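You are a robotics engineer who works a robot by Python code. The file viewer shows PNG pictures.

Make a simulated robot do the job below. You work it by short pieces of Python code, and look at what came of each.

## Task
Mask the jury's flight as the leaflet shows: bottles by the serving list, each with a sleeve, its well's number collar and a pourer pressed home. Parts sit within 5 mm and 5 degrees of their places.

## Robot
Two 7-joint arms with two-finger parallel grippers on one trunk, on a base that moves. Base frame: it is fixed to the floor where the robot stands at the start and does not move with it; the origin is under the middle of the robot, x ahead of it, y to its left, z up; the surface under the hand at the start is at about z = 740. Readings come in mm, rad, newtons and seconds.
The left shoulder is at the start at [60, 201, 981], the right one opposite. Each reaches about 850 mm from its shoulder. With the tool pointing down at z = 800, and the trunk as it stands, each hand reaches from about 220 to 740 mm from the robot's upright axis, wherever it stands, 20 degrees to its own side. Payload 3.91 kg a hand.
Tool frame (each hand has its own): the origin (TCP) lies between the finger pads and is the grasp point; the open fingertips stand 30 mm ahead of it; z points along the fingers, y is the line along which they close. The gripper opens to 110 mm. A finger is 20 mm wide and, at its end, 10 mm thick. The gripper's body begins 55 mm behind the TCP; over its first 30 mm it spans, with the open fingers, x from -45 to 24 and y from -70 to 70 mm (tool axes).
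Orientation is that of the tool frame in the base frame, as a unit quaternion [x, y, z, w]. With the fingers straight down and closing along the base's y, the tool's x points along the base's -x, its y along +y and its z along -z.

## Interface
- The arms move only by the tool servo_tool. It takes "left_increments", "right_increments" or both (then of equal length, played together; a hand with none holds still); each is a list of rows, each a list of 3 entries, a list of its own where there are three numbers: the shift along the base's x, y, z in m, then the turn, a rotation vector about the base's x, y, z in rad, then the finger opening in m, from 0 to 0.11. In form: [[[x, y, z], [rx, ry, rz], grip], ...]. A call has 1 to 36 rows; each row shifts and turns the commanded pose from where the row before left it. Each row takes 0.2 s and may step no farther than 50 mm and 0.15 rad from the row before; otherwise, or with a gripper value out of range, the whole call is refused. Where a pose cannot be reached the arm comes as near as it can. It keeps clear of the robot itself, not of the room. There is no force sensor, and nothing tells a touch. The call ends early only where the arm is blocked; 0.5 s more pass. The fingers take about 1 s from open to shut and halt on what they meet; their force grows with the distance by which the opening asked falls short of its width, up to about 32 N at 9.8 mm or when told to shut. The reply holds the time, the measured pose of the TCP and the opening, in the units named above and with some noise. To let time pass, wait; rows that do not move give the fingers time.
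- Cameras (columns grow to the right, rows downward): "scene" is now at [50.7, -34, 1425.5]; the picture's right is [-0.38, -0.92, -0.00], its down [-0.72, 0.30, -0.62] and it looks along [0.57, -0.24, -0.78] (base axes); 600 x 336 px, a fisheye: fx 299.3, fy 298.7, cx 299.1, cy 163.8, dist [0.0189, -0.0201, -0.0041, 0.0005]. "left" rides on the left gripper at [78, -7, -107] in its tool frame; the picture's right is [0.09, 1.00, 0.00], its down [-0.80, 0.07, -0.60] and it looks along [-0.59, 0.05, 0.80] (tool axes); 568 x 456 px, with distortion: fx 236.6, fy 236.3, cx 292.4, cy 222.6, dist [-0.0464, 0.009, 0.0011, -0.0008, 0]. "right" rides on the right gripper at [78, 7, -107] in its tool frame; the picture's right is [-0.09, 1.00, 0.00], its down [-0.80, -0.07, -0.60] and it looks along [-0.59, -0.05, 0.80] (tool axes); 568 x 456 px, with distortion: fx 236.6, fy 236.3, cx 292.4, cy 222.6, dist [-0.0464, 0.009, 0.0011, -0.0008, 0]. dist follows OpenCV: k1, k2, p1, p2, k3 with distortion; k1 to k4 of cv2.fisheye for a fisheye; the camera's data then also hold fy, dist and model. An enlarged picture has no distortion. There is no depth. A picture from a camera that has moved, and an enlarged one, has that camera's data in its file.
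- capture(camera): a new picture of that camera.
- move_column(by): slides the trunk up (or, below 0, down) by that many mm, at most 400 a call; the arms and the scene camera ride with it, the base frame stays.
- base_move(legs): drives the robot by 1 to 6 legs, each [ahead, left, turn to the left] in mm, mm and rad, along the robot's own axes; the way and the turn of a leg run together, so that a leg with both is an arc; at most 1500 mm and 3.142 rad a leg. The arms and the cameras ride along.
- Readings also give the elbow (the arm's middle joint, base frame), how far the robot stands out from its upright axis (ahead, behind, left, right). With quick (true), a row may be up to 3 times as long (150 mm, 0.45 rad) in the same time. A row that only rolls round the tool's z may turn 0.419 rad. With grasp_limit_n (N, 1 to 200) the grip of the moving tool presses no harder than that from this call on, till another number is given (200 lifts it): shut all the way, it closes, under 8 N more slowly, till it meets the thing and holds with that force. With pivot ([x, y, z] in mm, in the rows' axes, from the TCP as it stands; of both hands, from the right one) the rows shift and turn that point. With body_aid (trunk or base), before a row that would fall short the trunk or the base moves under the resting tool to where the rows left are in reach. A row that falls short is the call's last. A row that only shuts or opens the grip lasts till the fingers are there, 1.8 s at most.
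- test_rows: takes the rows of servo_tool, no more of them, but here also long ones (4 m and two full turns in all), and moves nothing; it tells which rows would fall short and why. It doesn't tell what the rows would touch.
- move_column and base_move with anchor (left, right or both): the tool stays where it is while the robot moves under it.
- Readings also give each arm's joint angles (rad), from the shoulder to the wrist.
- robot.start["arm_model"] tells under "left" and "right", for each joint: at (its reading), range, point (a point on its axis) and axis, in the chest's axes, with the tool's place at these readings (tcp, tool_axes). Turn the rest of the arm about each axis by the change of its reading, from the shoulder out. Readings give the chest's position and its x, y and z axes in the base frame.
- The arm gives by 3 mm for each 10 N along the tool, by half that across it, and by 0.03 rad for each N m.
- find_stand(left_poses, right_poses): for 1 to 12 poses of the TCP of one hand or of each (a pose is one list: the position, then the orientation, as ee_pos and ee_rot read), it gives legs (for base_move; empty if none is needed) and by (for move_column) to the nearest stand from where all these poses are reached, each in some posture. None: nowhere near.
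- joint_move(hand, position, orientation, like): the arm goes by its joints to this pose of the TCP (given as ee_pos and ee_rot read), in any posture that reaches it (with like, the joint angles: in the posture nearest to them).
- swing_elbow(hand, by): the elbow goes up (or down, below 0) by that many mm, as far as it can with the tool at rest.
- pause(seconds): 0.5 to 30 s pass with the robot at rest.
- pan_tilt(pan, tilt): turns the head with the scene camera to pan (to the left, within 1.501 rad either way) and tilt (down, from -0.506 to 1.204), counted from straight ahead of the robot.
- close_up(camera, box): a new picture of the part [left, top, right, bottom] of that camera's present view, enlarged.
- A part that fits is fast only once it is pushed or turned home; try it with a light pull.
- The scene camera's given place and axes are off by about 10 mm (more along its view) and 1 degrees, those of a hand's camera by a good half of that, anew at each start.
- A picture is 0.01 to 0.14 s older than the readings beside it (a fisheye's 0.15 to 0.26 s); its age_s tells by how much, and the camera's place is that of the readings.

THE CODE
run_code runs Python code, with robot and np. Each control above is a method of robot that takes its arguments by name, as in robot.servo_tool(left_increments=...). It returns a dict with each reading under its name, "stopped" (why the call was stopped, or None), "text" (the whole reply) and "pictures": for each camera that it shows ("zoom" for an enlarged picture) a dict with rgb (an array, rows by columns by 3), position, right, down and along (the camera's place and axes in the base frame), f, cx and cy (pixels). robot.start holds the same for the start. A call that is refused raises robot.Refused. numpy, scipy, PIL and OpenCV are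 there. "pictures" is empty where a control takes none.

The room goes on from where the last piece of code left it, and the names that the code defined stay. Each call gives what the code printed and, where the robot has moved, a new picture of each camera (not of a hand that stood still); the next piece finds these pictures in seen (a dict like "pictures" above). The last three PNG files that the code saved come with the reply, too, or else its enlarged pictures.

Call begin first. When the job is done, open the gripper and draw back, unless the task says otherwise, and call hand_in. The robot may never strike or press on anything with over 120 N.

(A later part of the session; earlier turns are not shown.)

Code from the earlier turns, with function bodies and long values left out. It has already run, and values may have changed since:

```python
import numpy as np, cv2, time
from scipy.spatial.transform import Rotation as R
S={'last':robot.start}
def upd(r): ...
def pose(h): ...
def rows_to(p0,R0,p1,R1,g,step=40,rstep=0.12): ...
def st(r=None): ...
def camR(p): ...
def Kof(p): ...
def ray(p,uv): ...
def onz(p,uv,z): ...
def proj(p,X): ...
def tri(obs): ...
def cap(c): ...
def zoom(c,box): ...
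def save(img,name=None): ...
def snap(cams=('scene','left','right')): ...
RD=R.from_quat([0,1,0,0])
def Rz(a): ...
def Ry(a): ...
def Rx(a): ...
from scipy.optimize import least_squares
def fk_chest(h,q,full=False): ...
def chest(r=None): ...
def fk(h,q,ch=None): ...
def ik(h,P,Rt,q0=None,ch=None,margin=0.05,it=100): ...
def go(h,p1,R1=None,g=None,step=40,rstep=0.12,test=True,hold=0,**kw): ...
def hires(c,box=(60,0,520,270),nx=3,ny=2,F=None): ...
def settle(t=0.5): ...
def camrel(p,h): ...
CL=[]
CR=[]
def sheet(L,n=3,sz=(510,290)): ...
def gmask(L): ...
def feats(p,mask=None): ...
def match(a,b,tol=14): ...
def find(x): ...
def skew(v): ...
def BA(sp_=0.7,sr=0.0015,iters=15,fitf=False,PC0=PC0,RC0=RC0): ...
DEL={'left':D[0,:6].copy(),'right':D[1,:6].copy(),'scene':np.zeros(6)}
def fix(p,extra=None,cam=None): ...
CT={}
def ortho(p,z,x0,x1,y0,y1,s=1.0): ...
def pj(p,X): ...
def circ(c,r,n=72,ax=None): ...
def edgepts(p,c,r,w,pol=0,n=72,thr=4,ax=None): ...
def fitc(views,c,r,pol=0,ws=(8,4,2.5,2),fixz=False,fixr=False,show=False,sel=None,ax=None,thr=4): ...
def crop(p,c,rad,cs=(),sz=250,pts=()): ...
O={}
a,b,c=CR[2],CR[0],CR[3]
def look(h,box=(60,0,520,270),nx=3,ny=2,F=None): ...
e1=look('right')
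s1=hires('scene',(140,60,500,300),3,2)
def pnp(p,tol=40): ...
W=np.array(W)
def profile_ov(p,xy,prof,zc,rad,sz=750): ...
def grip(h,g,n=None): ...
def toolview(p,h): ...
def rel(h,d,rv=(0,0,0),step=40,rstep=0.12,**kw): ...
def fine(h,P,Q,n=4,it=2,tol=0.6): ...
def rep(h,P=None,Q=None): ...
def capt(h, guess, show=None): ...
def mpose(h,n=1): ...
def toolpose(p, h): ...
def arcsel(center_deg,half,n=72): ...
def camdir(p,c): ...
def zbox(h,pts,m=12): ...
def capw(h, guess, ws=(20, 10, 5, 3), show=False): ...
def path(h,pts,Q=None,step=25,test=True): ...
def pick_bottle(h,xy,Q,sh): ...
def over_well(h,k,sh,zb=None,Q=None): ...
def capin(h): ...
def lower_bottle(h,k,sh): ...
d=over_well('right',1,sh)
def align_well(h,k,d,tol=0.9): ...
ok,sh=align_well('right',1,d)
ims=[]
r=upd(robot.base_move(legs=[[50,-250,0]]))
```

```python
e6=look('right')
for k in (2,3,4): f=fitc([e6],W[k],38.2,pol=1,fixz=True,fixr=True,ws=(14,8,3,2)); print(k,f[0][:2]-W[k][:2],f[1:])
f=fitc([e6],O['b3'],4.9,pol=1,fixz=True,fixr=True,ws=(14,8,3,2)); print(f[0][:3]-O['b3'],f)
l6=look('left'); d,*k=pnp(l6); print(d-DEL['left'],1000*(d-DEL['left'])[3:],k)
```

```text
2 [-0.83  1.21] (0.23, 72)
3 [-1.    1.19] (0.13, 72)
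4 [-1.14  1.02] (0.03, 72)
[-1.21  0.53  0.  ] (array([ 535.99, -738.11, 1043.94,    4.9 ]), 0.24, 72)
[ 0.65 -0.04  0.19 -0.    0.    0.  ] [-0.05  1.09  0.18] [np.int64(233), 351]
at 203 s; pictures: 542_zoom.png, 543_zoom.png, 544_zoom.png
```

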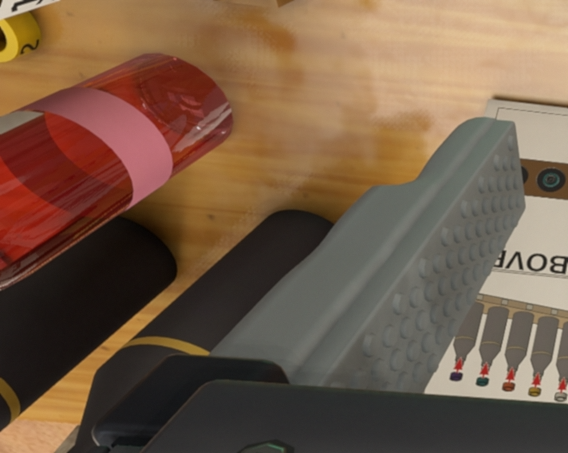

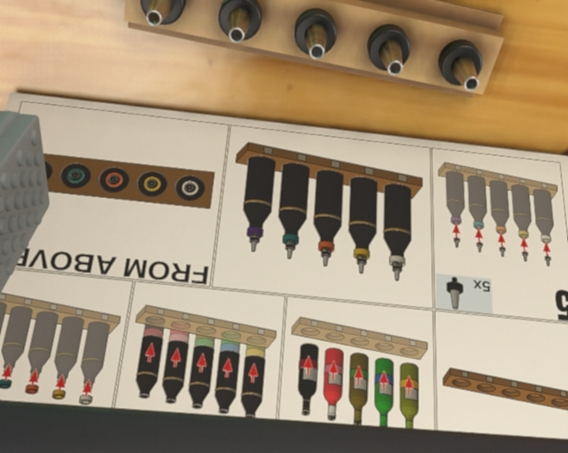

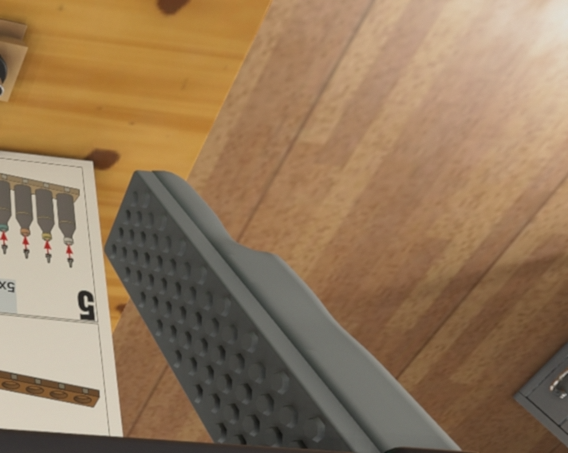

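```python
sh=[]
path('right',[[*O['b3'][:2],1115]],RD); settle()
pick_bottle('right',O['b3'],RD,sh)
path('right',[[440,-600,1078],[*W[2][:2],1075]],RD,step=15); rel('right',[0,0,-13],step=7); settle(1)
d=over_well('right',2,sh)
if np.linalg.norm(d)>0.9: ok,sh=align_well('right',2,d)
sheet(sh[-3:],3,(500,500))
```

```text
hover cap [ 537.29 -738.37 1043.2 ] tcp [ 536.14 -737.43 1117.88] (0.79, 72)
low [-2.07  2.27  2.87] (0.43, 57)
low [ 1.3  -0.2  -0.03] (0.58, 58)
low [-0.03 -0.79  0.09] (0.85, 66)
right [ 538.2 -739.  1018.4] w 29.2  q [ 0.51  0.62  0.01  1.28 -0.35  1.09 -0.37]
tcp [ 394.32 -511.71 1065.2 ] pred bot [ 394.71 -511.28  789.2 ] bottom (array([ 393.55, -510.8 ,  789.2 ,   36.7 ]), 0.35, 10) well (array([ 392.03, -512.14,  774.35,   38.2 ]), 0.23, 20) W [ 392.4  -512.9   774.35] => move [-1.52 -1.34] by map [-1.14 -2.1 ]
tcp [ 392.53 -512.99 1066.78] pred bot [ 393.23 -512.37  790.78] bottom (array([ 393.81, -513.67,  790.78,   36.7 ]), 0.07, 4) well (array([ 392.65, -512.61,  774.35,   38.2 ]), 0.23, 20) W [ 392.4  -512.9   774.35] => move [-1.17  1.05] by map [-1.41  0.76]
tcp [ 391.66 -512.08 1066.53] pred bot [ 392.17 -511.51  790.53] bottom (array([ 392.73, -512.76,  790.53,   36.7 ]), 0.23, 5) well (array([ 392.17, -512.55,  774.35,   38.2 ]), 0.24, 19) W [ 392.4  -512.9   774.35] => move [-0.56  0.2 ] by map [-0.33 -0.15]
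at 224 s; pictures: scene, right, im0030.png
```

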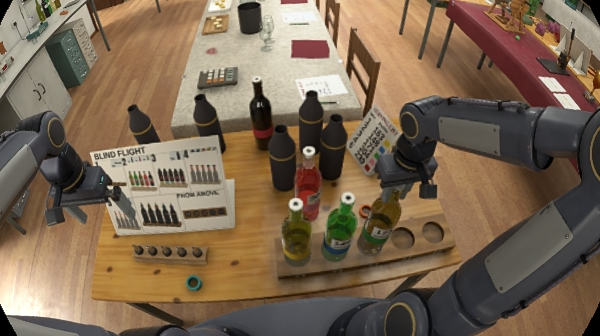

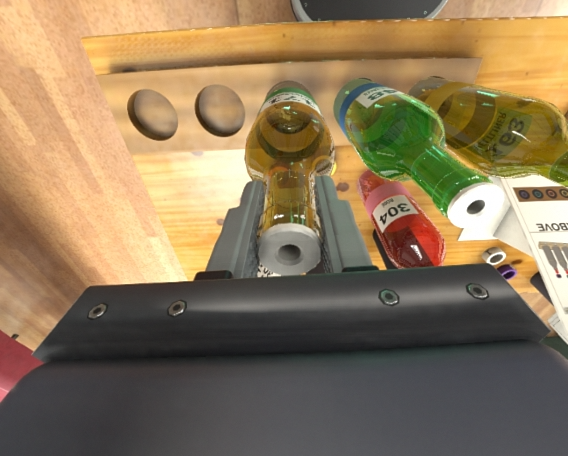

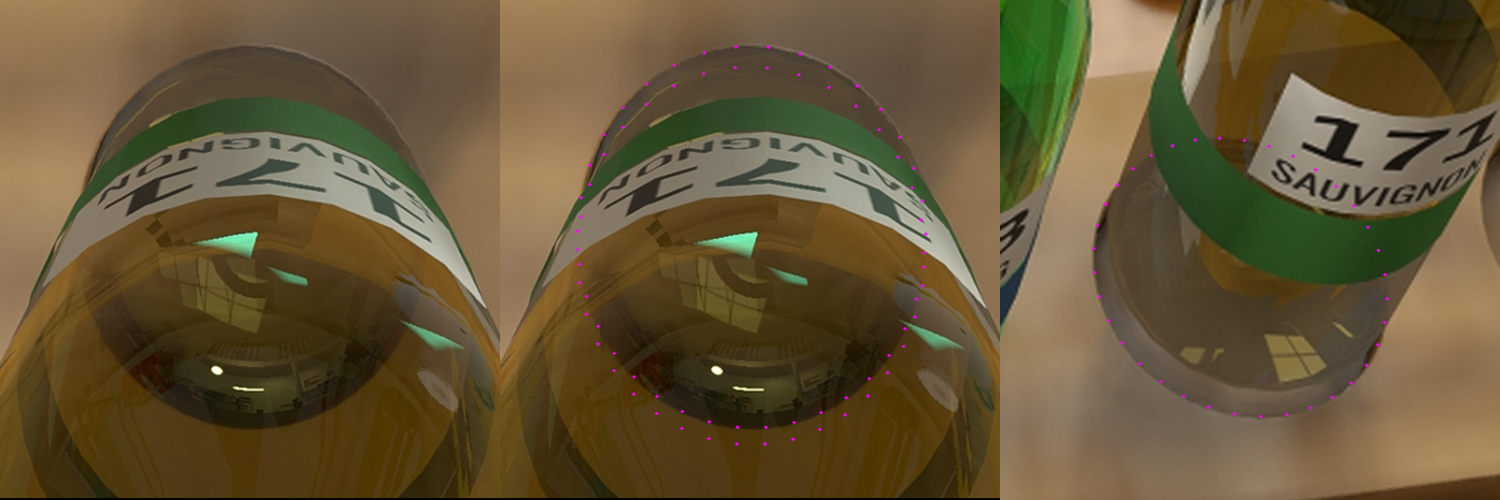

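```python
sh=[]
def fitarc(views,c,r,half=55,fixz=True,fixr=True,ws=(6,4,2),pol=0,show=None,thr=4):
    x=np.r_[np.array(c,float),r]; free=[0,1]+([] if fixz else [2])+([] if fixr else [3])
    for w in ws:
        Ed=[edgepts(p,x[:3],x[3],w,pol,n=144,thr=thr) for p in views]
        Ed=[(a_,b_,o&arcsel(camdir(p,x[:3]),half,144)) for p,(a_,b_,o) in zip(views,Ed)]
        def res(y):
            xx=x.copy(); xx[free]=y
            return np.concatenate([((pj(p,circ(xx[:3],xx[3],144))-q)*nr).sum(1)[ok] for p,(q,nr,ok) in zip(views,Ed)])
        s=least_squares(res,x[free],loss='cauchy',f_scale=max(0.7,w/4)); x[free]=s.x
    if show is not None:
        for p in views: show.append(crop(p,x[:3],x[3]*1.6,[(x[:3],x[3])],380))
    return x,round(float(np.median(np.abs(s.fun))),2),len(s.fun)
print(fitarc([s1,CL[3],c,CR[4]],[*O['b1'][:2],798],36.9,60,False,False,(10,6,3,2),show=sh))
print(fitarc([s1,b,CR[5],c],[*O['b2'][:2],798],36.9,60,False,False,(10,6,3,2),show=sh))
sheet(sh,4,(380,380))
```

```text
(array([ 421.39, -143.36,  813.18,   37.14]), 0.2, 177)
(array([ 542.85, -214.38,  808.73,   37.16]), 0.26, 78)
at 224 s; pictures: im0031.png
```

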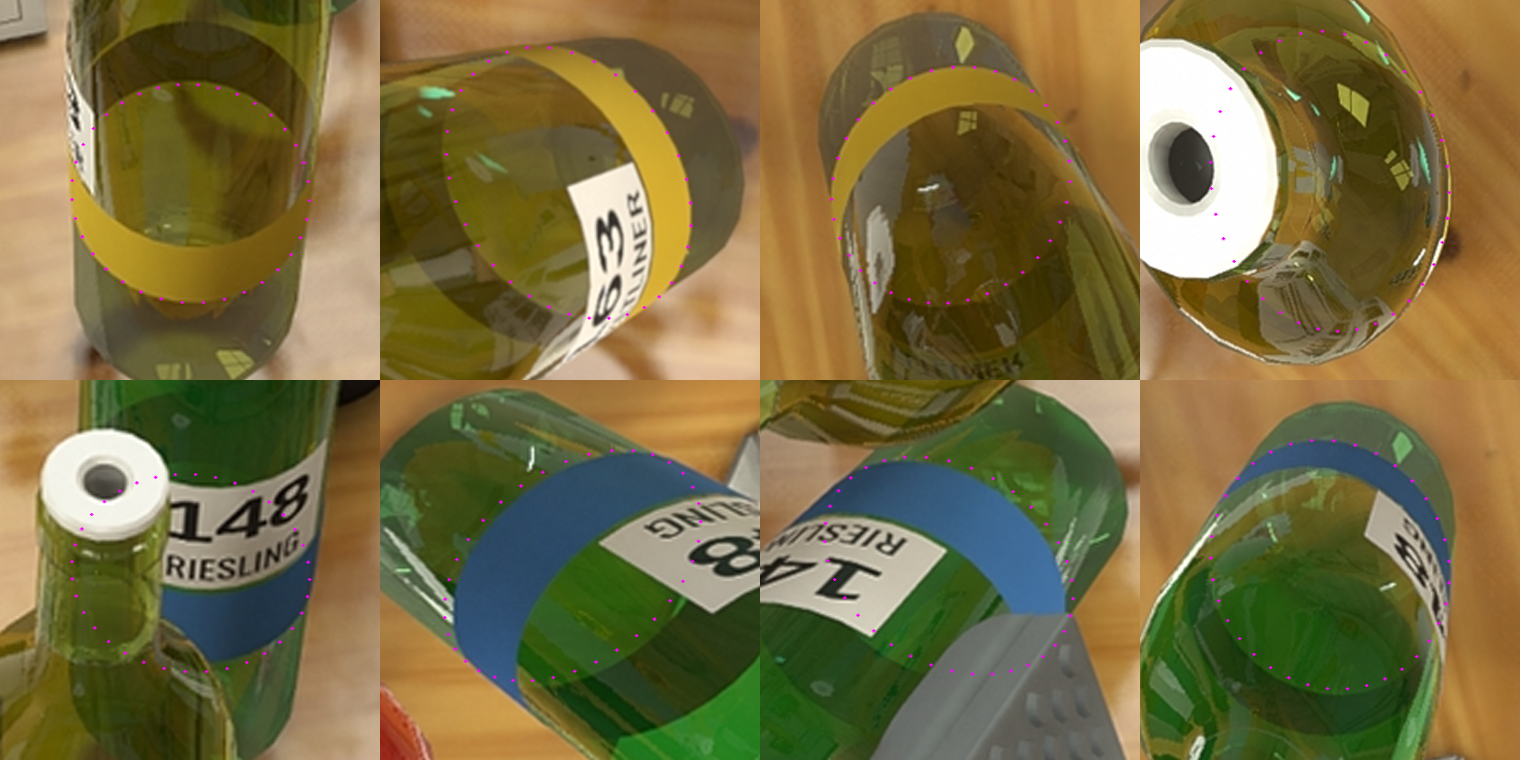

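```python
def over_well(h,k,sh,zb=None,Q=None):
    z=zbox(h,circ(W[k],50),4); p,Rt=toolpose(z,h); band=p+Rt@[0,0,206.5]
    f2=fitarc([z],band,37.15,50,ws=(14,8,3,2)); 
    f1=fitarc([z],W[k],38.2,50,pol=1,ws=(8,4,2),thr=2)
    bot=p+(f2[0][:3]-p)*280/206.5
    print('tcp',p,'band in tool',Rt.T@(f2[0][:3]-p),f2[1:],'well-W',f1[0][:2]-W[k][:2],f1[1:],'=> move',f1[0][:2]-bot[:2],'by map',W[k][:2]-bot[:2])
    sh.append(crop(z,W[k],55,[],500)); sh.append(crop(z,W[k],55,[(f1[0][:3],38.2),(f2[0][:3],37.15)],500))
    zs=zbox('scene',np.vstack([circ(W[k],45),circ(W[k]+[0,0,70],45)]),4); sh.append(crop(zs,W[k]+[0,0,15],65,[(W[k],38.2)],500))
    return f1[0][:2]-bot[:2]
sh=[]; d=over_well('right',2,sh); ok=True
if np.linalg.norm(d)>0.9: ok,sh=align_well('right',2,d)
if ok: lower_bottle('right',2,sh)
sheet(sh,4,(380,380))
```

```text
tcp [ 391.66 -512.08 1066.53] band in tool [  1.34   0.39 206.5 ] (0.45, 36) well-W [-0.3   0.25] (0.27, 40) => move [ 1.74 -1.68] by map [ 2.04 -1.93]
tcp [ 392.94 -515.12 1065.32] band in tool [  1.34   0.38 206.5 ] (0.29, 37) well-W [ 0.16 -0.87] (0.31, 39) => move [0.97 0.68] by map [0.8  1.55]
tcp [ 392.93 -515.12 1065.32] band in tool [  1.35   0.38 206.5 ] (0.49, 37) well-W [ 0.12 -0.94] (0.25, 39) => move [0.97 0.64] by map [0.85 1.57]
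tcp [ 393.24 -512.93 1067.  ] band in tool [  1.34   0.39 206.5 ] (0.43, 37) well-W [-0.63  1.23] (0.25, 40) => move [-0.11 -0.13] by map [ 0.52 -1.36]
right [ 391.6 -512.1 1041.9] w 29.2  q [ 0.16  0.17  0.1   2.16 -0.49  0.85  0.27]
(array([  0.55,   0.38, -23.5 ,   4.9 ]), 0.39, 59) (array([  0.54,   0.39, -23.5 ,   4.9 ]), 0.54, 60)
right [ 392.1 -513.1 1034.2] w 29.2  q [ 0.16  0.19  0.09  2.17 -0.51  0.83  0.27]
(array([  0.53,   0.39, -23.5 ,   4.9 ]), 0.56, 61)
placed [  -0.28    0.78 1057.2 ]
at 235 s; pictures: scene, right, im0032.png
```

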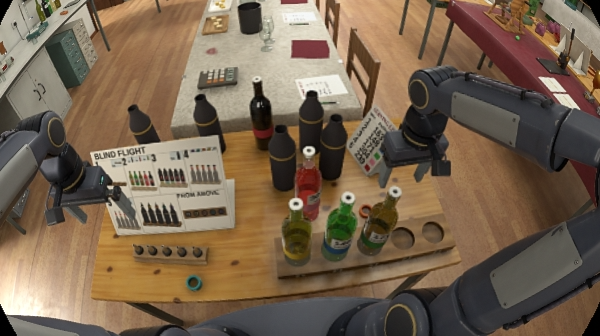

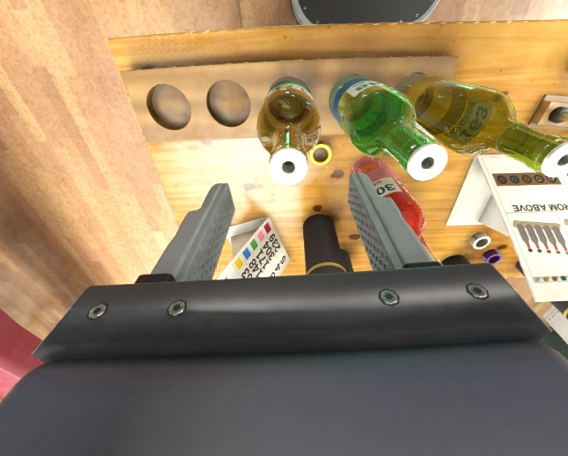

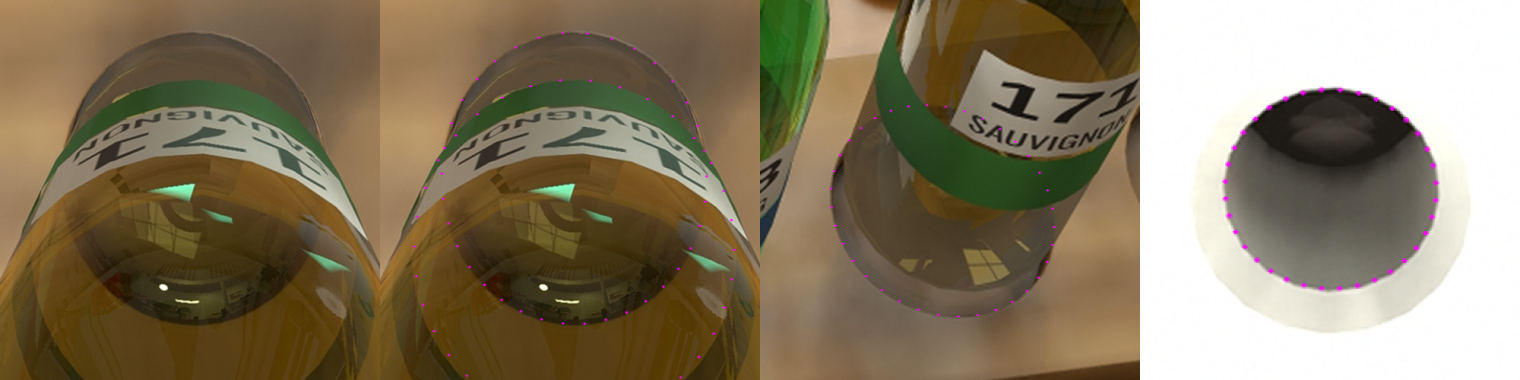

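```python
sh=[]
path('right',[[*O['b4'][:2],1120]],RD); settle()
pick_bottle('right',O['b4'],RD,sh)
path('right',[[540,-480,1078],[510,-622,1078],[*W[3][:2],1075]],RD,step=15); rel('right',[0,0,-14],step=7); settle(1)
d=over_well('right',3,sh); ok=True
if np.linalg.norm(d)>0.9: ok,sh=align_well('right',3,d)
if ok: lower_bottle('right',3,sh)
sheet(sh[-4:],4,(380,380))
```

```text
hover cap [ 548.24 -354.86 1043.2 ] tcp [ 548.88 -356.29 1117.41] (0.68, 72)
low [ 0.5  -1.44 -2.47] (0.31, 42)
low [ 0.42 -0.49  0.26] (0.51, 44)
right [ 546.8 -355.6 1019.2] w 29.2  q [-0.12  0.73  0.22  1.59 -0.57  1.02  0.64]
tcp [ 391.03 -621.69 1062.72] band in tool [  0.27   0.33 206.5 ] (0.38, 34) well-W [0.9  1.42] (0.19, 37) => move [-1.05  4.48] by map [-1.95  3.06]
tcp [ 389.82 -618.65 1061.84] band in tool [  0.26   0.33 206.5 ] (0.4, 36) well-W [-0.4   0.72] (0.21, 40) => move [-0.85  0.72] by map [-0.45  0.01]
tcp [ 389.52 -617.31 1062.21] band in tool [  0.26   0.33 206.5 ] (0.32, 36) well-W [0.22 1.25] (0.24, 40) => move [-0.18 -0.06] by map [-0.4  -1.31]
right [ 388.7 -617.5 1043. ] w 29.2  q [ 0.49  0.14  0.11  2.04 -0.45  0.87 -0.11]
(array([  0.45,   0.39, -23.5 ,   4.9 ]), 0.42, 56) (array([  0.45,   0.39, -23.5 ,   4.9 ]), 0.41, 57)
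right [ 388.6 -617.1 1034. ] w 29.2  q [ 0.5   0.16  0.11  2.05 -0.46  0.85 -0.1 ]
(array([  0.47,   0.37, -23.5 ,   4.9 ]), 0.37, 53)
placed [   0.27    0.79 1057.2 ]
at 264 s; pictures: scene, right, im0033.png
```

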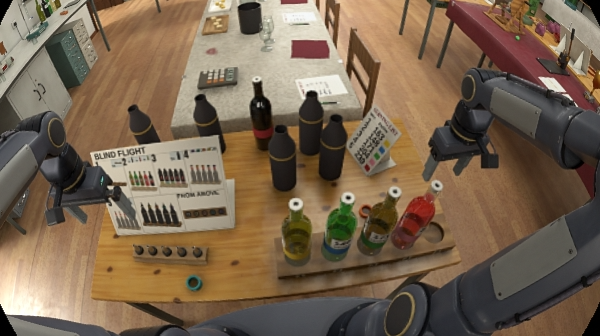

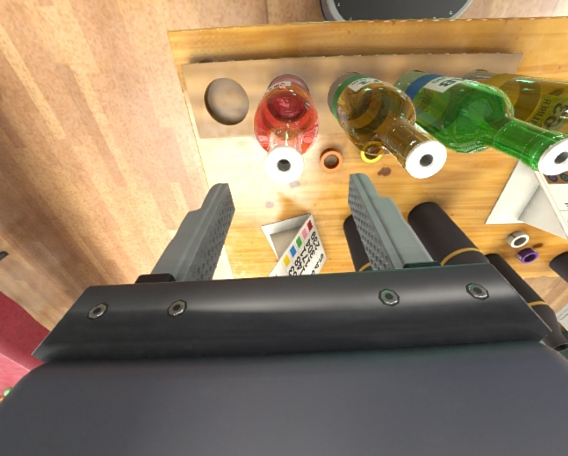

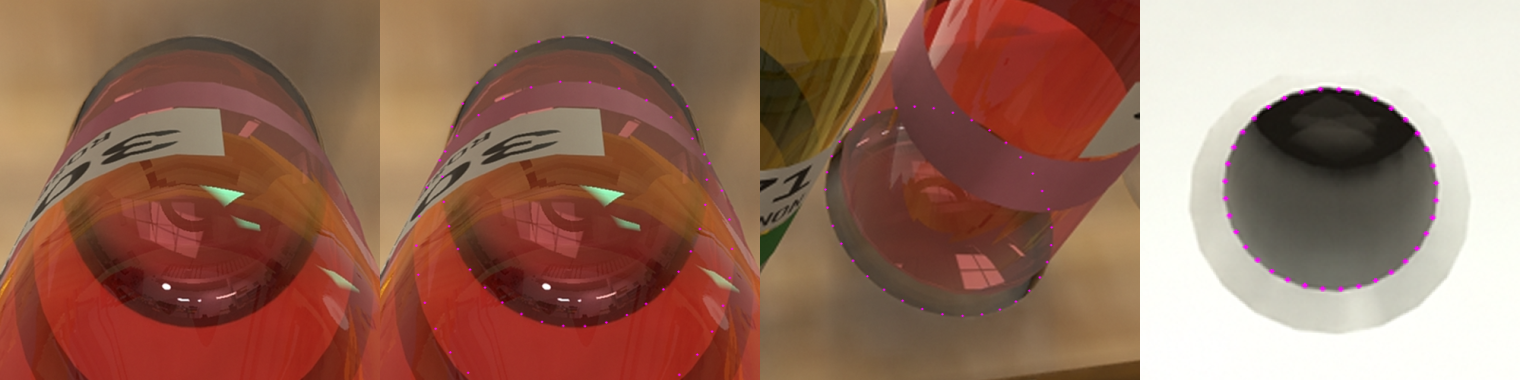

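```python
print('TR',tri([(s1,(675,419)),(e1,(1198,361))]),'BR',tri([(s1,(719,757)),(CL[3],(553,464))]),'foot',onz(e1,(1010,262),741))
def drive(x,y,hd=0.0):
    bx,by,bh=S['last']['robot x, y, heading']; d=Rz(-np.degrees(bh)).apply([x-bx,y-by,0])
    r=upd(robot.base_move(legs=[[float(d[0]),float(d[1]),float(hd-bh)]])); print('base',r['robot x, y, heading'],r['chest position'],r['stopped'],[l for l in r['text'].split('\n') if 'bump' in l or 'block' in l]); return r
path('right',[[400,-560,1180]],RD)
drive(50,-50); drive(145,-50)
upd(robot.pan_tilt(pan=-0.45,tilt=0.95))
Q5=Ry(-13)*RD
p0,R0=pose('right')
rows=rows_to(p0,R0,[740,-252,1150],Q5,0.07)+rows_to(np.array([740,-252,1150.]),Q5,[845,-252,1095],Q5,0.07)+rows_to(np.array([845,-252,1095.]),Q5,[861,-252,1020],Q5,0.07)
print(robot.test_rows(right_increments=rows)['text'])
```

```text
TR (array([ 677.  , -128.98, 1004.95]), array([0.71, 0.71])) BR (array([ 526.11, -121.78,  743.89]), array([0.18, 0.18])) foot [ 719.14 -128.58  741.  ]
base [48.7, -35.7, 0.003] [48.6, -36.3, 1142.3] None []
base [144.8, -53.9, -0.002] [145.2, -51.6, 1142.3] None []
every row is in reach
at 271 s; pictures: scene, right, left
```

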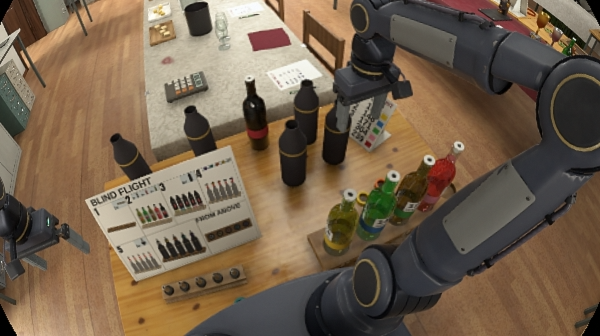

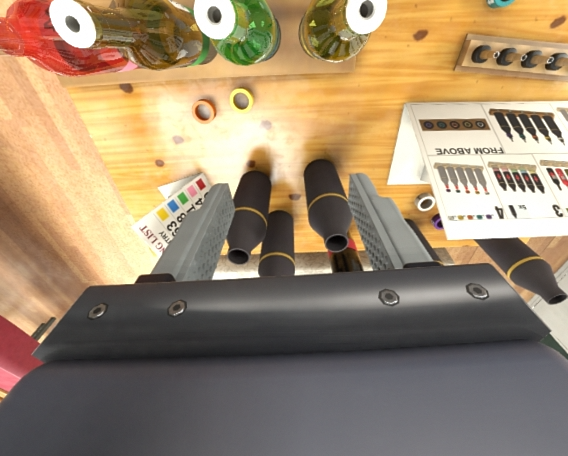

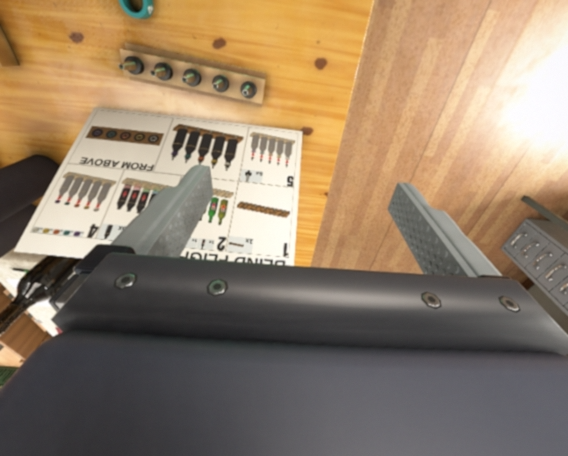

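```python
HQ={'right':RD,'left':RD}
def nomview(p,h,Q):
    # view in a frame fixed to the tool, whose axes equal the base axes when the tool has orientation Q
    q=dict(p); q.pop('raw',None); M=Q.as_matrix(); q['position']=M@CT[h][0]; q['right'],q['down'],q['along']=(M@CT[h][1]).T; return q
def capin(h):
    z=fix(zoom(h,[240,200,340,300]),cam=h); return fitc([nomview(z,h,HQ[h])],[0,0,23.5],4.9,pol=1,ws=(25,12,5,3),fixr=True,fixz=True,thr=2)
def over_well(h,k,sh):
    z=zbox(h,circ(W[k],50),4); p,Rt=toolpose(z,h); Rn=Rt@HQ[h].inv().as_matrix(); band=p+Rn@[0,0,-206.5]
    f2=fitarc([z],band,37.15,50,ws=(14,8,3,2)); 
    f1=fitarc([z],W[k],38.2,50,pol=1,ws=(8,4,2),thr=2)
    bot=p+(f2[0][:3]-p)*280/206.5
    print('tcp',p,'band rel',(f2[0][:3]-p),f2[1:],'well-W',f1[0][:2]-W[k][:2],f1[1:],'=> move',f1[0][:2]-bot[:2],'by map',W[k][:2]-bot[:2])
    sh.append(crop(z,W[k],55,[],500)); sh.append(crop(z,W[k],55,[(f1[0][:3],38.2),(f2[0][:3],37.15)],500))
    zs=zbox('scene',np.vstack([circ(W[k],45),circ(W[k]+[0,0,70],45)]),4); sh.append(crop(zs,W[k]+[0,0,15],65,[(W[k],38.2)],500))
    return f1[0][:2]-bot[:2]
sh=[]; HQ['right']=Q5
path('right',[[740,-252,1150],[845,-252,1097]],Q5); settle()
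pick_bottle('right',O['b5'],Q5,sh); rep('right'); print(capin('right'))
sheet(sh,4,(300,300))
```

```text
hover cap [ 861.48 -251.45 1043.2 ] tcp [ 847.67 -249.93 1097.95] (0.76, 72)
low [ 0.23  1.44 -1.77] (0.24, 54)
low [ 0.16 -0.2   0.66] (0.37, 50)
right [ 861.1 -252.7 1018.9] w 29.3  q [ 0.04  1.14  0.26  0.68 -0.64  1.18  0.21]
right [ 860.7 -251.  1073.5] w 29.3  q [-0.01  1.09  0.26  0.59 -0.62  1.3   0.19]
(array([ 0.31,  0.35, 23.5 ,  4.9 ]), 0.22, 53)
at 284 s; pictures: scene, right, im0034.png
```

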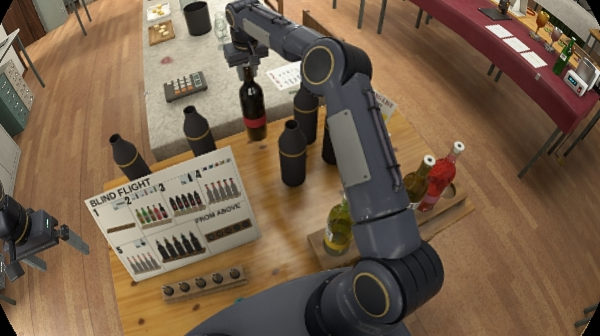

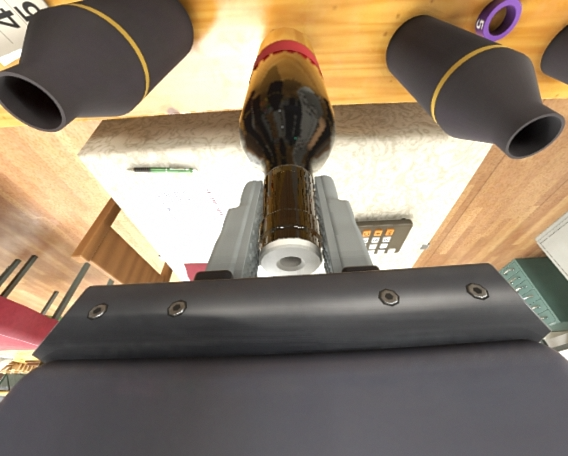

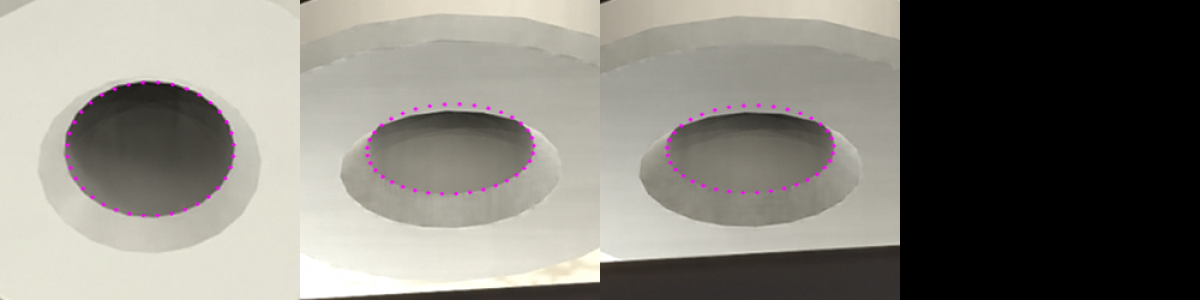

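```python
path('right',[[790,-197,1076],[590,-194,1076],[545,-240,1076]],Q5,step=15); settle(); rep('right')
p0,R0=pose('right'); rows=[]
for pt in [[540,-500,1076],[520,-727,1076],[*W[4][:2],1076],[*W[4][:2],1033],[*W[4][:2],1125]]:
    rows+=rows_to(p0,R0,pt,Q5,0.0,40); p0=np.array(pt,float); R0=Q5
print(robot.test_rows(right_increments=rows)['text'])
```

```text
right [ 543.3 -242.5 1073.3] w 29.3  q [ 0.02  0.2   0.23  2.12 -0.64  0.77  0.61]
every row is in reach
at 290 s; pictures: scene, right
```

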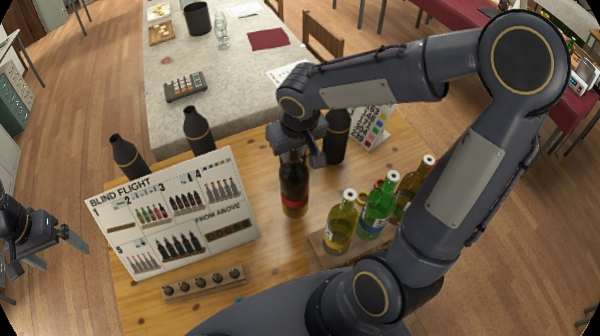

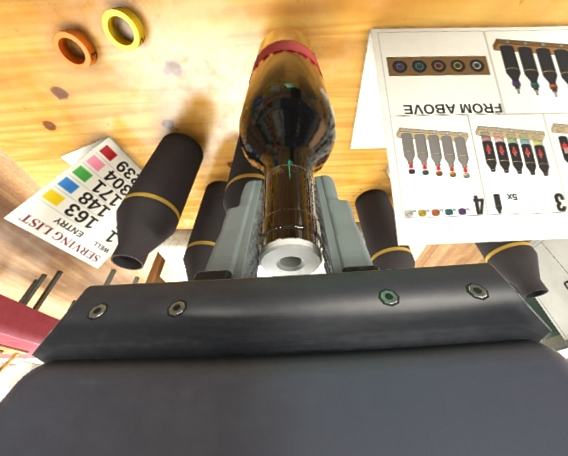

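```python
path('right',[[542,-500,1077],[520,-727,1077]],Q5,step=18); path('right',[[*W[4][:2],1076]],Q5,step=15); rel('right',[0,0,-14],step=7); settle(1)
sh=[]; d=over_well('right',4,sh); ok=True
sheet(sh[-3:],3,(500,500))
```

```text
tcp [ 381.61 -725.56 1061.19] band rel [   0.16    0.79 -206.5 ] (0.26, 31) well-W [-1.3  1.3] (0.23, 40) => move [1.17 0.97] by map [ 2.47 -0.33]
at 301 s; pictures: scene, right, im0035.png
```

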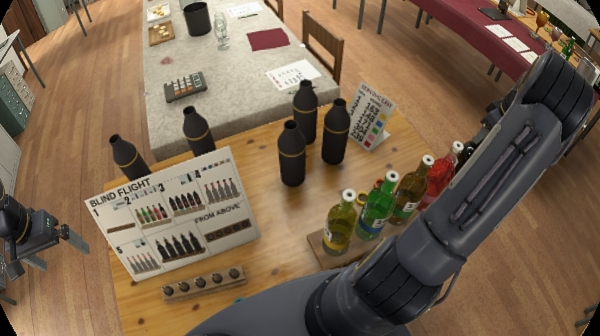

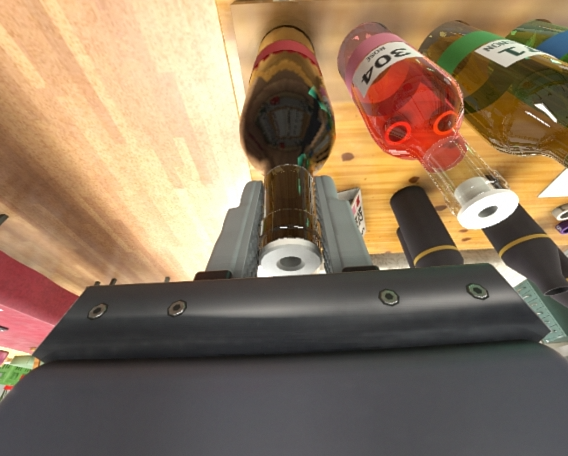

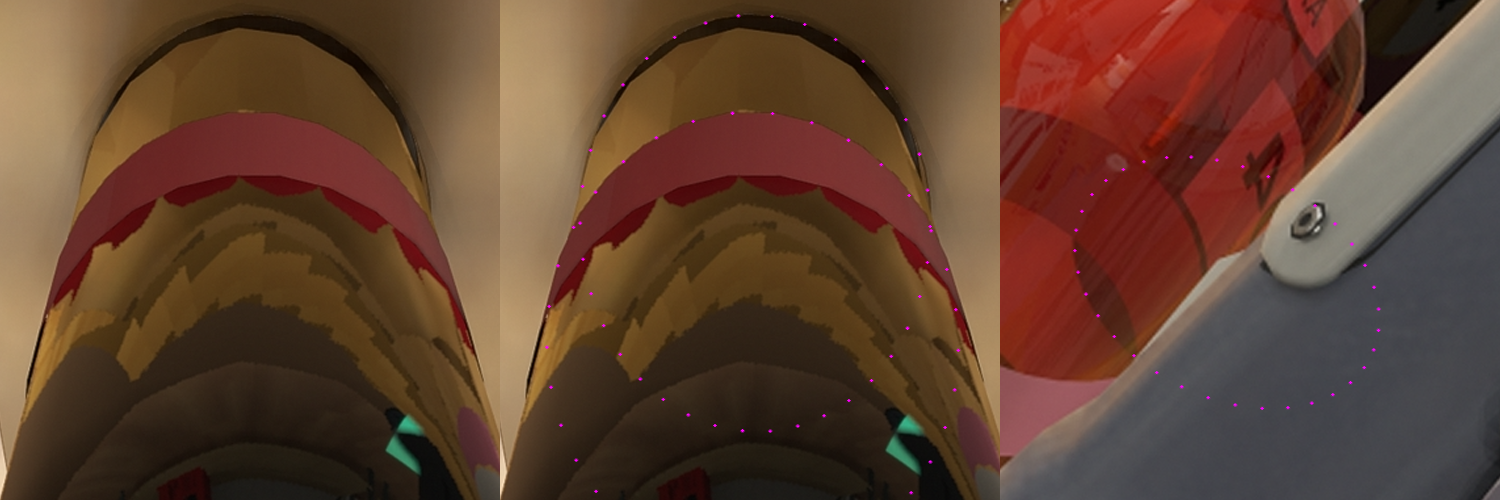

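```python
ok,sh=align_well('right',4,d)
if ok: lower_bottle('right',4,sh)
sheet(sh[-4:],4,(380,380))
path('right',[[420,-640,1180]],RD); HQ['right']=RD
drive(40,-50); drive(40,-200); upd(robot.pan_tilt(pan=-0.4,tilt=0.85));
```

```text
tcp [ 384.71 -725.39 1062.39] band rel [   0.14    0.58 -206.5 ] (0.27, 35) well-W [-0.41  0.54] (0.23, 40) => move [-1.    0.32] by map [-0.59 -0.22]
tcp [ 385.16 -723.79 1059.86] band rel [   0.24    0.22 -206.5 ] (0.31, 35) well-W [0.61 0.75] (0.23, 40) => move [-0.57 -0.59] by map [-1.19 -1.34]
right [ 382.  -725.4 1042.1] w 29.3  q [ 1.24  0.37 -0.03  1.39  0.15  0.98 -1.36]
(array([ 0.26,  0.35, 23.5 ,  4.9 ]), 0.15, 56) (array([ 0.26,  0.35, 23.5 ,  4.9 ]), 0.16, 56)
right [ 383.2 -725.4 1032.6] w 29.3  q [ 1.24  0.38 -0.03  1.4   0.15  0.96 -1.37]
(array([ 0.26,  0.35, 23.5 ,  4.9 ]), 0.17, 56)
placed [  -0.17    0.65 1057.2 ]
base [36.8, -46.4, -0.001] [39.8, -48.8, 1142.1] None []
base [42.2, -200.9, 0.005] [42.6, -201.0, 1143.3] None []
at 316 s; pictures: scene, right, left, im0036.png
```

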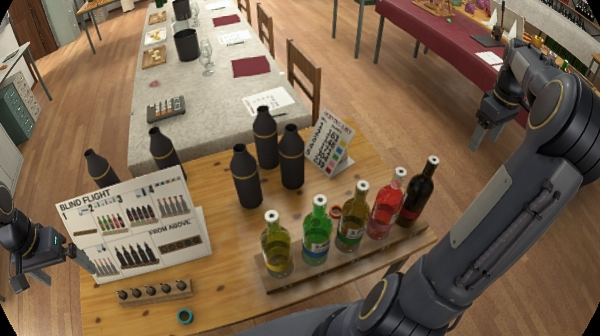

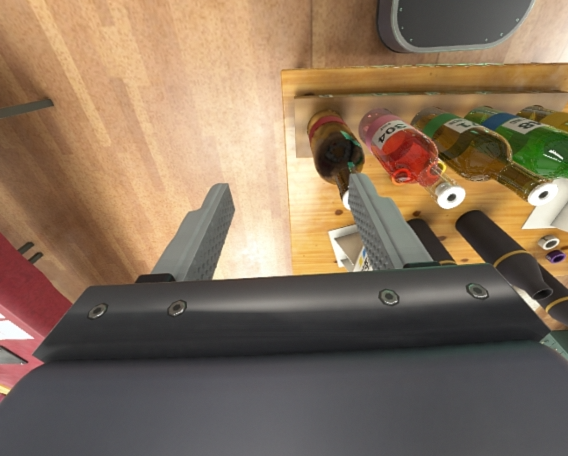

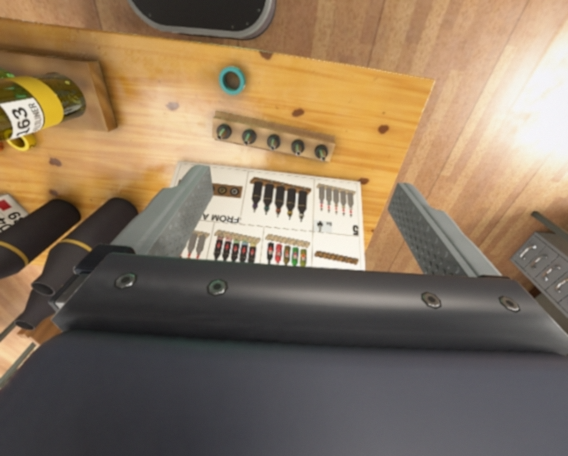

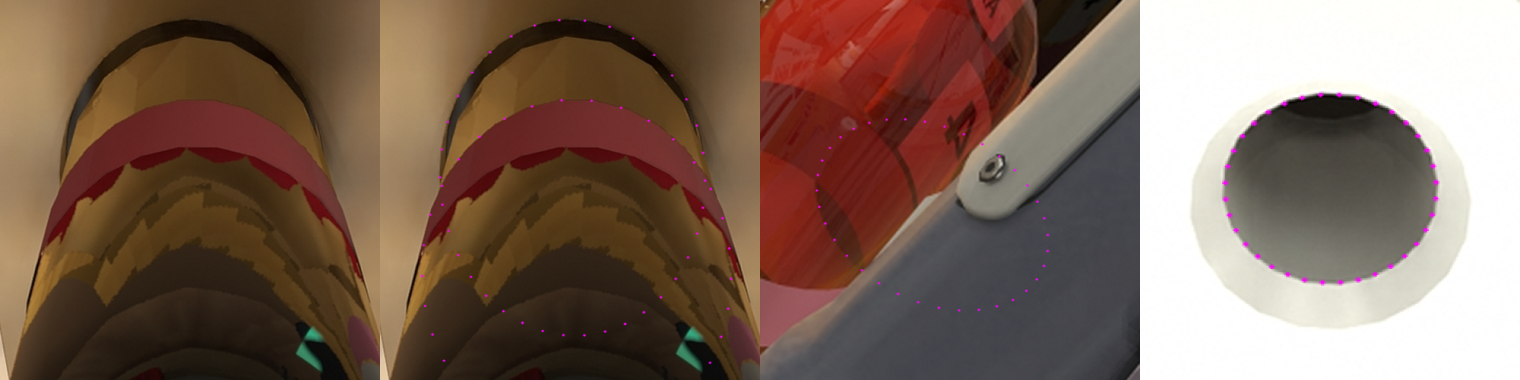

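```python
vs=[]
for tgt,Rt in [([440,-650,1190],RD),([420,-500,1230],Rz(10)*RD),([440,-370,1190],RD)]:
    path('right',[tgt],Rt); settle(); vs.append(look('right',(20,0,548,200),3,1))
CAP=np.c_[W[:,:2],np.full(5,1057.2)]
def meas_caps(vs,sh):
    for k in range(5):
        u=[v for v in vs if abs(v['position'][1]-CAP[k][1])<230]
        f=fitc(u,CAP[k],4.9,pol=1,fixr=True,ws=(8,5,3,2),show=sh); print(k,f,f[0][:2]-W[k][:2]); CAP[k]=f[0][:3]
sh=[]; meas_caps(vs,sh); sheet(sh,8,(190,190))
f=fitarc([a,c,e1,s1],[*O['s1'][:2],912],41.2,60,False,False,(6,3,2),pol=1); print(f)
f=fitarc([a,c,e1,s1],[*O['s1'][:2],907],41.2,60,False,False,(6,3,2),pol=-1); print(f)
f=fitarc([a,c,e1],[*O['s1'][:2],740],41.,60,True,False,(6,3,2),pol=1); print(f)
```

```text
0 (array([ 401.59, -297.92, 1053.92,    4.9 ]), 0.25, 144) [1.09 2.99]
1 (array([ 397.19, -407.81, 1054.73,    4.9 ]), 0.25, 144) [ 0.75 -0.89]
2 (array([ 392.92, -513.46, 1055.01,    4.9 ]), 0.26, 169) [ 0.51 -0.56]
3 (array([ 387.47, -618.32, 1057.94,    4.9 ]), 0.23, 86) [-0.9   0.61]
4 (array([ 383.97, -724.05, 1058.73,    4.9 ]), 0.21, 116) [-0.33  0.77]
(array([ 680.35, -301.19,  913.68,   41.71]), 0.25, 167)
(array([ 680.54, -301.08,  906.45,   41.93]), 0.26, 166)
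(array([ 680.6 , -301.1 ,  740.  ,   41.22]), 0.22, 134)
at 325 s; pictures: scene, right, im0037.png
```

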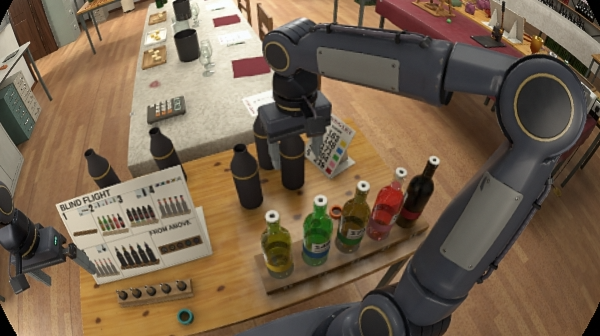

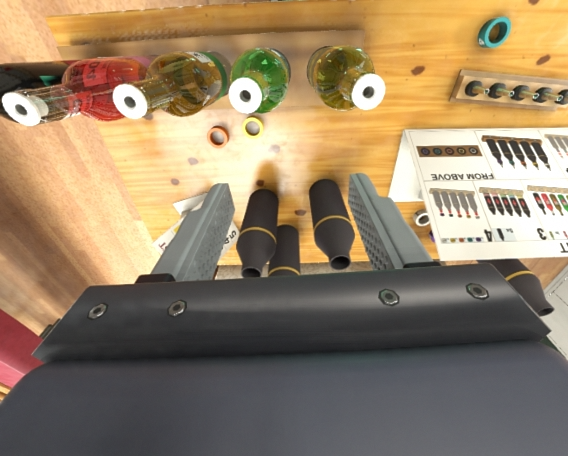

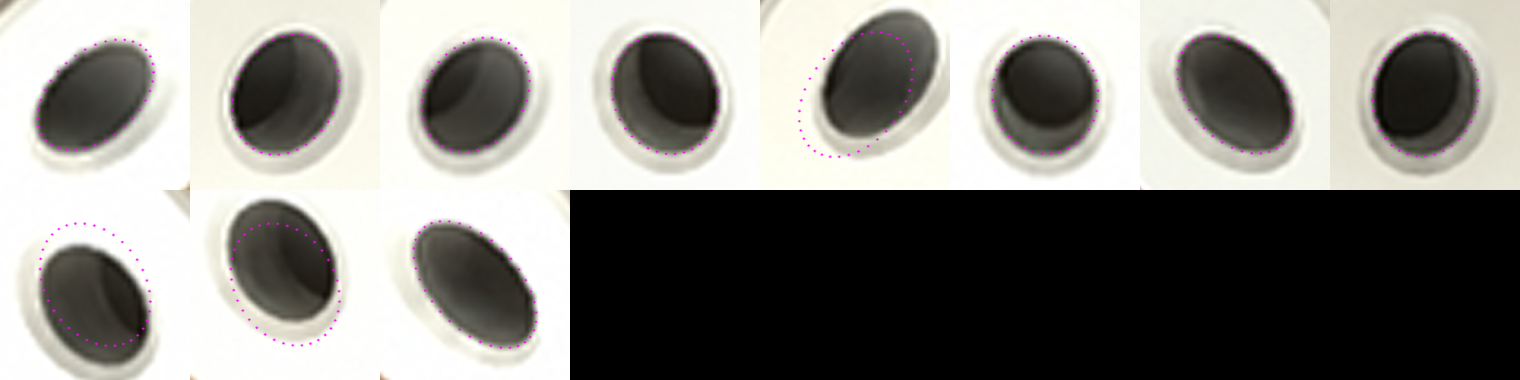

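```python
est=np.full((len(vs),5,2),np.nan)
for i,v in enumerate(vs):
    for k in range(5):
        if abs(v['position'][1]-W[k][1])<230:
            f=fitc([v],[*W[k][:2],1057.2],4.9,pol=1,fixr=True,fixz=True,ws=(14,8,5,3,2)); est[i,k]=f[0][:2]-W[k][:2]
print(est)
CAP=np.c_[W[:,:2],np.full(5,1057.2)]
GP=np.array([0,0,22.])
def mouth(h,guess,sh=False,ws=(12,6,3,2)):
    z=zbox(h,circ(guess,24),5); p,Rt=toolpose(z,h)
    f=fitc([z],guess,17.1,pol=1,fixr=True,fixz=True,show=sh,ws=ws,thr=1.5)
    return f[0][:3],p,Rt,f[1:]
def approach_sleeve(h,xy,Q,sh):
    top=np.r_[xy[:2],994.3]; off=Q.apply(GP)
    c_,p,Rt,q=mouth(h,top,sh); print('hover',c_,'tcp',p,q); assert q[0]<0.9 and q[1]>35 and np.abs(c_-top).max()<5
    top[:2]=c_[:2]
    rel(h,np.r_[c_[:2],986]-off-p,(Q*R.from_matrix(Rt).inv()).as_rotvec(),step=15); settle()
    for i in range(4):
        c_,p,Rt,q=mouth(h,top,sh); d=np.r_[c_[:2],986]-off-p; print('low',d,q)
        if np.abs(d[:2]).max()<1.1 and abs(d[2])<1.6: break
        assert np.abs(d).max()<7; rel(h,0.8*d); settle()
sh=[]
path('right',[[600,-301,1150],[*O['s1'][:2],1060]],RD); settle()
approach_sleeve('right',O['s1'],RD,sh); sheet(sh,4,(380,380))
```

```text
[[[  nan   nan]
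  [  nan   nan]
  [-1.21 -0.06]
  [-0.85  0.69]
  [-2.11  0.55]]

 [[ 0.73  0.5 ]
  [ 0.55 -1.78]
  [ 0.38 -0.57]
  [ 0.91 -0.08]
  [-0.11 -0.49]]

 [[ 0.5   2.06]
  [ 0.34 -0.42]
  [ 0.18  0.88]
  [  nan   nan]
  [  nan   nan]]]
hover [ 679.47 -302.29  994.3 ] tcp [ 677.69 -302.4  1059.65] (0.29, 32)
Traceback (most recent call last):
  File "code46", line 25, in <module>
    approach_sleeve('right',O['s1'],RD,sh); sheet(sh,4,(380,380))
    ~~~~~~~~~~~~~~~^^^^^^^^^^^^^^^^^^^^^^^
  File "code46", line 16, in approach_sleeve
    c_,p,Rt,q=mouth(h,top,sh); print('hover',c_,'tcp',p,q); assert q[0]<0.9 and q[1]>35 and np.abs(c_-top).max()<5
                                                                   ^^^^^^^^^^^^^^^^^^^^^^^^^^^^^^^^^^^^^^^^^^^^^^^
AssertionError
at 328 s; pictures: scene, right, 779_zoom.png
```

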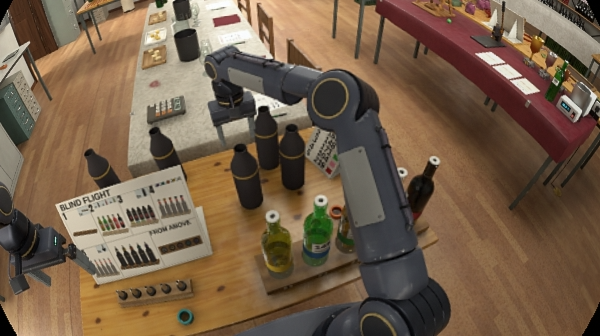

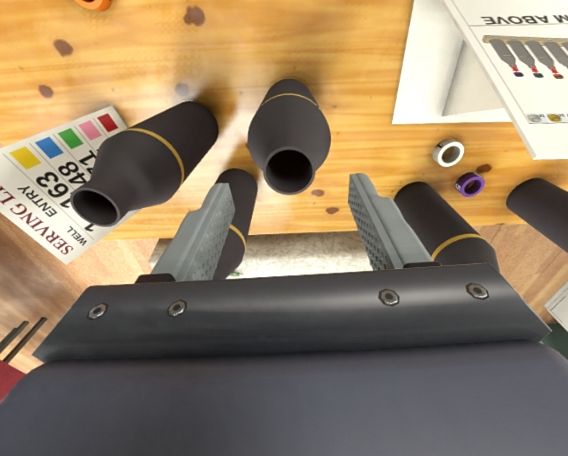

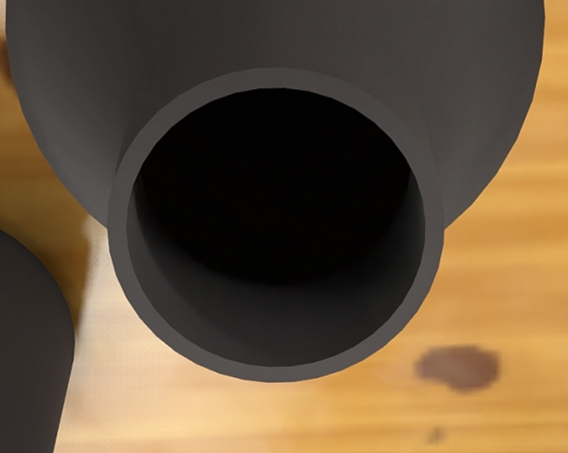

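```python
CAP[:,:2]+=np.array([[0.5,0.8],[0.2,-1.3],[-0.1,0],[0.2,0.4],[-0.6,0.2]])
def mouth(h,guess,sh=False,ws=(25,16,8,4,2),fixz=False):
    z=zbox(h,circ(guess,24),5); p,Rt=toolpose(z,h)
    f=fitc([z],guess,17.1,pol=1,fixr=True,fixz=fixz,show=sh,ws=ws,thr=1.5)
    return f[0][:3],p,Rt,f[1:]
def approach_sleeve(h,xy,Q,sh):
    top=np.r_[xy[:2],994.3]; off=Q.apply(GP)+[0,0,8.3]
    c_,p,Rt,q=mouth(h,top,sh); print('hover',c_,'tcp',p,q); assert q[0]<1.2 and q[1]>35 and np.abs(c_-top).max()<5
    top[:2]=c_[:2]
    rel(h,top-off-p,(Q*R.from_matrix(Rt).inv()).as_rotvec(),step=15); settle()
    for i in range(4):
        c_,p,Rt,q=mouth(h,top,sh); d=c_-off-p; print('low',c_,d,q)
        if np.abs(d[:2]).max()<1.1 and abs(d[2])<1.6: break
        assert np.abs(d).max()<7; rel(h,0.8*d); settle()
sh=[]
approach_sleeve('right',O['s1'],RD,sh); sheet(sh,4,(380,380))
```

```text
hover [ 675.54 -302.1  1005.75] tcp [ 677.69 -302.4  1059.65] (0.33, 29)
Traceback (most recent call last):
  File "code47", line 17, in <module>
    approach_sleeve('right',O['s1'],RD,sh); sheet(sh,4,(380,380))
    ~~~~~~~~~~~~~~~^^^^^^^^^^^^^^^^^^^^^^^
  File "code47", line 9, in approach_sleeve
    c_,p,Rt,q=mouth(h,top,sh); print('hover',c_,'tcp',p,q); assert q[0]<1.2 and q[1]>35 and np.abs(c_-top).max()<5
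                                                                   ^^^^^^^^^^^^^^^^^^^^^^^^^^^^^^^^^^^^^^^^^^^^^^^
AssertionError
at 328 s; pictures: 782_zoom.png
```

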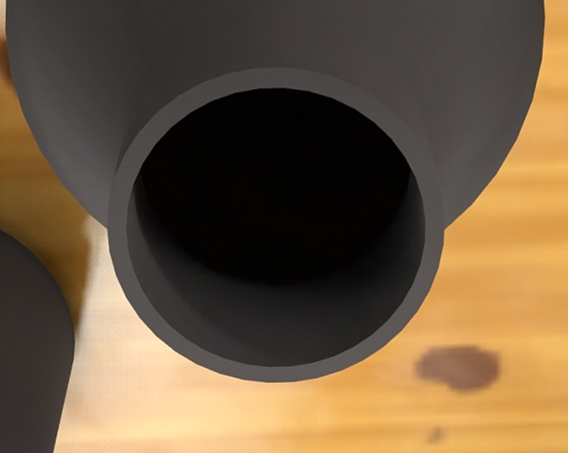

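```python
def mouth(h,guess,sh=False,fixz=False):
    z=zbox(h,circ(guess,24),5); p,Rt=toolpose(z,h)
    f=fitarc([z],guess,17.1,75,pol=1,ws=(30,15,6))
    f=fitc([z],f[0][:3],17.1,pol=1,fixr=True,fixz=fixz,show=sh,ws=(8,5,3,2),thr=1.5)
    return f[0][:3],p,Rt,f[1:]
sh=[]
approach_sleeve('right',O['s1'],RD,sh); sheet(sh,4,(380,380))
```

```text
hover [ 678.77 -302.43  996.11] tcp [ 677.69 -302.4  1059.65] (0.03, 72)
low [ 679.57 -302.46  995.17] [-1.04  0.48  0.79] (0.02, 72)
at 330 s; pictures: scene, right, im0038.png
```

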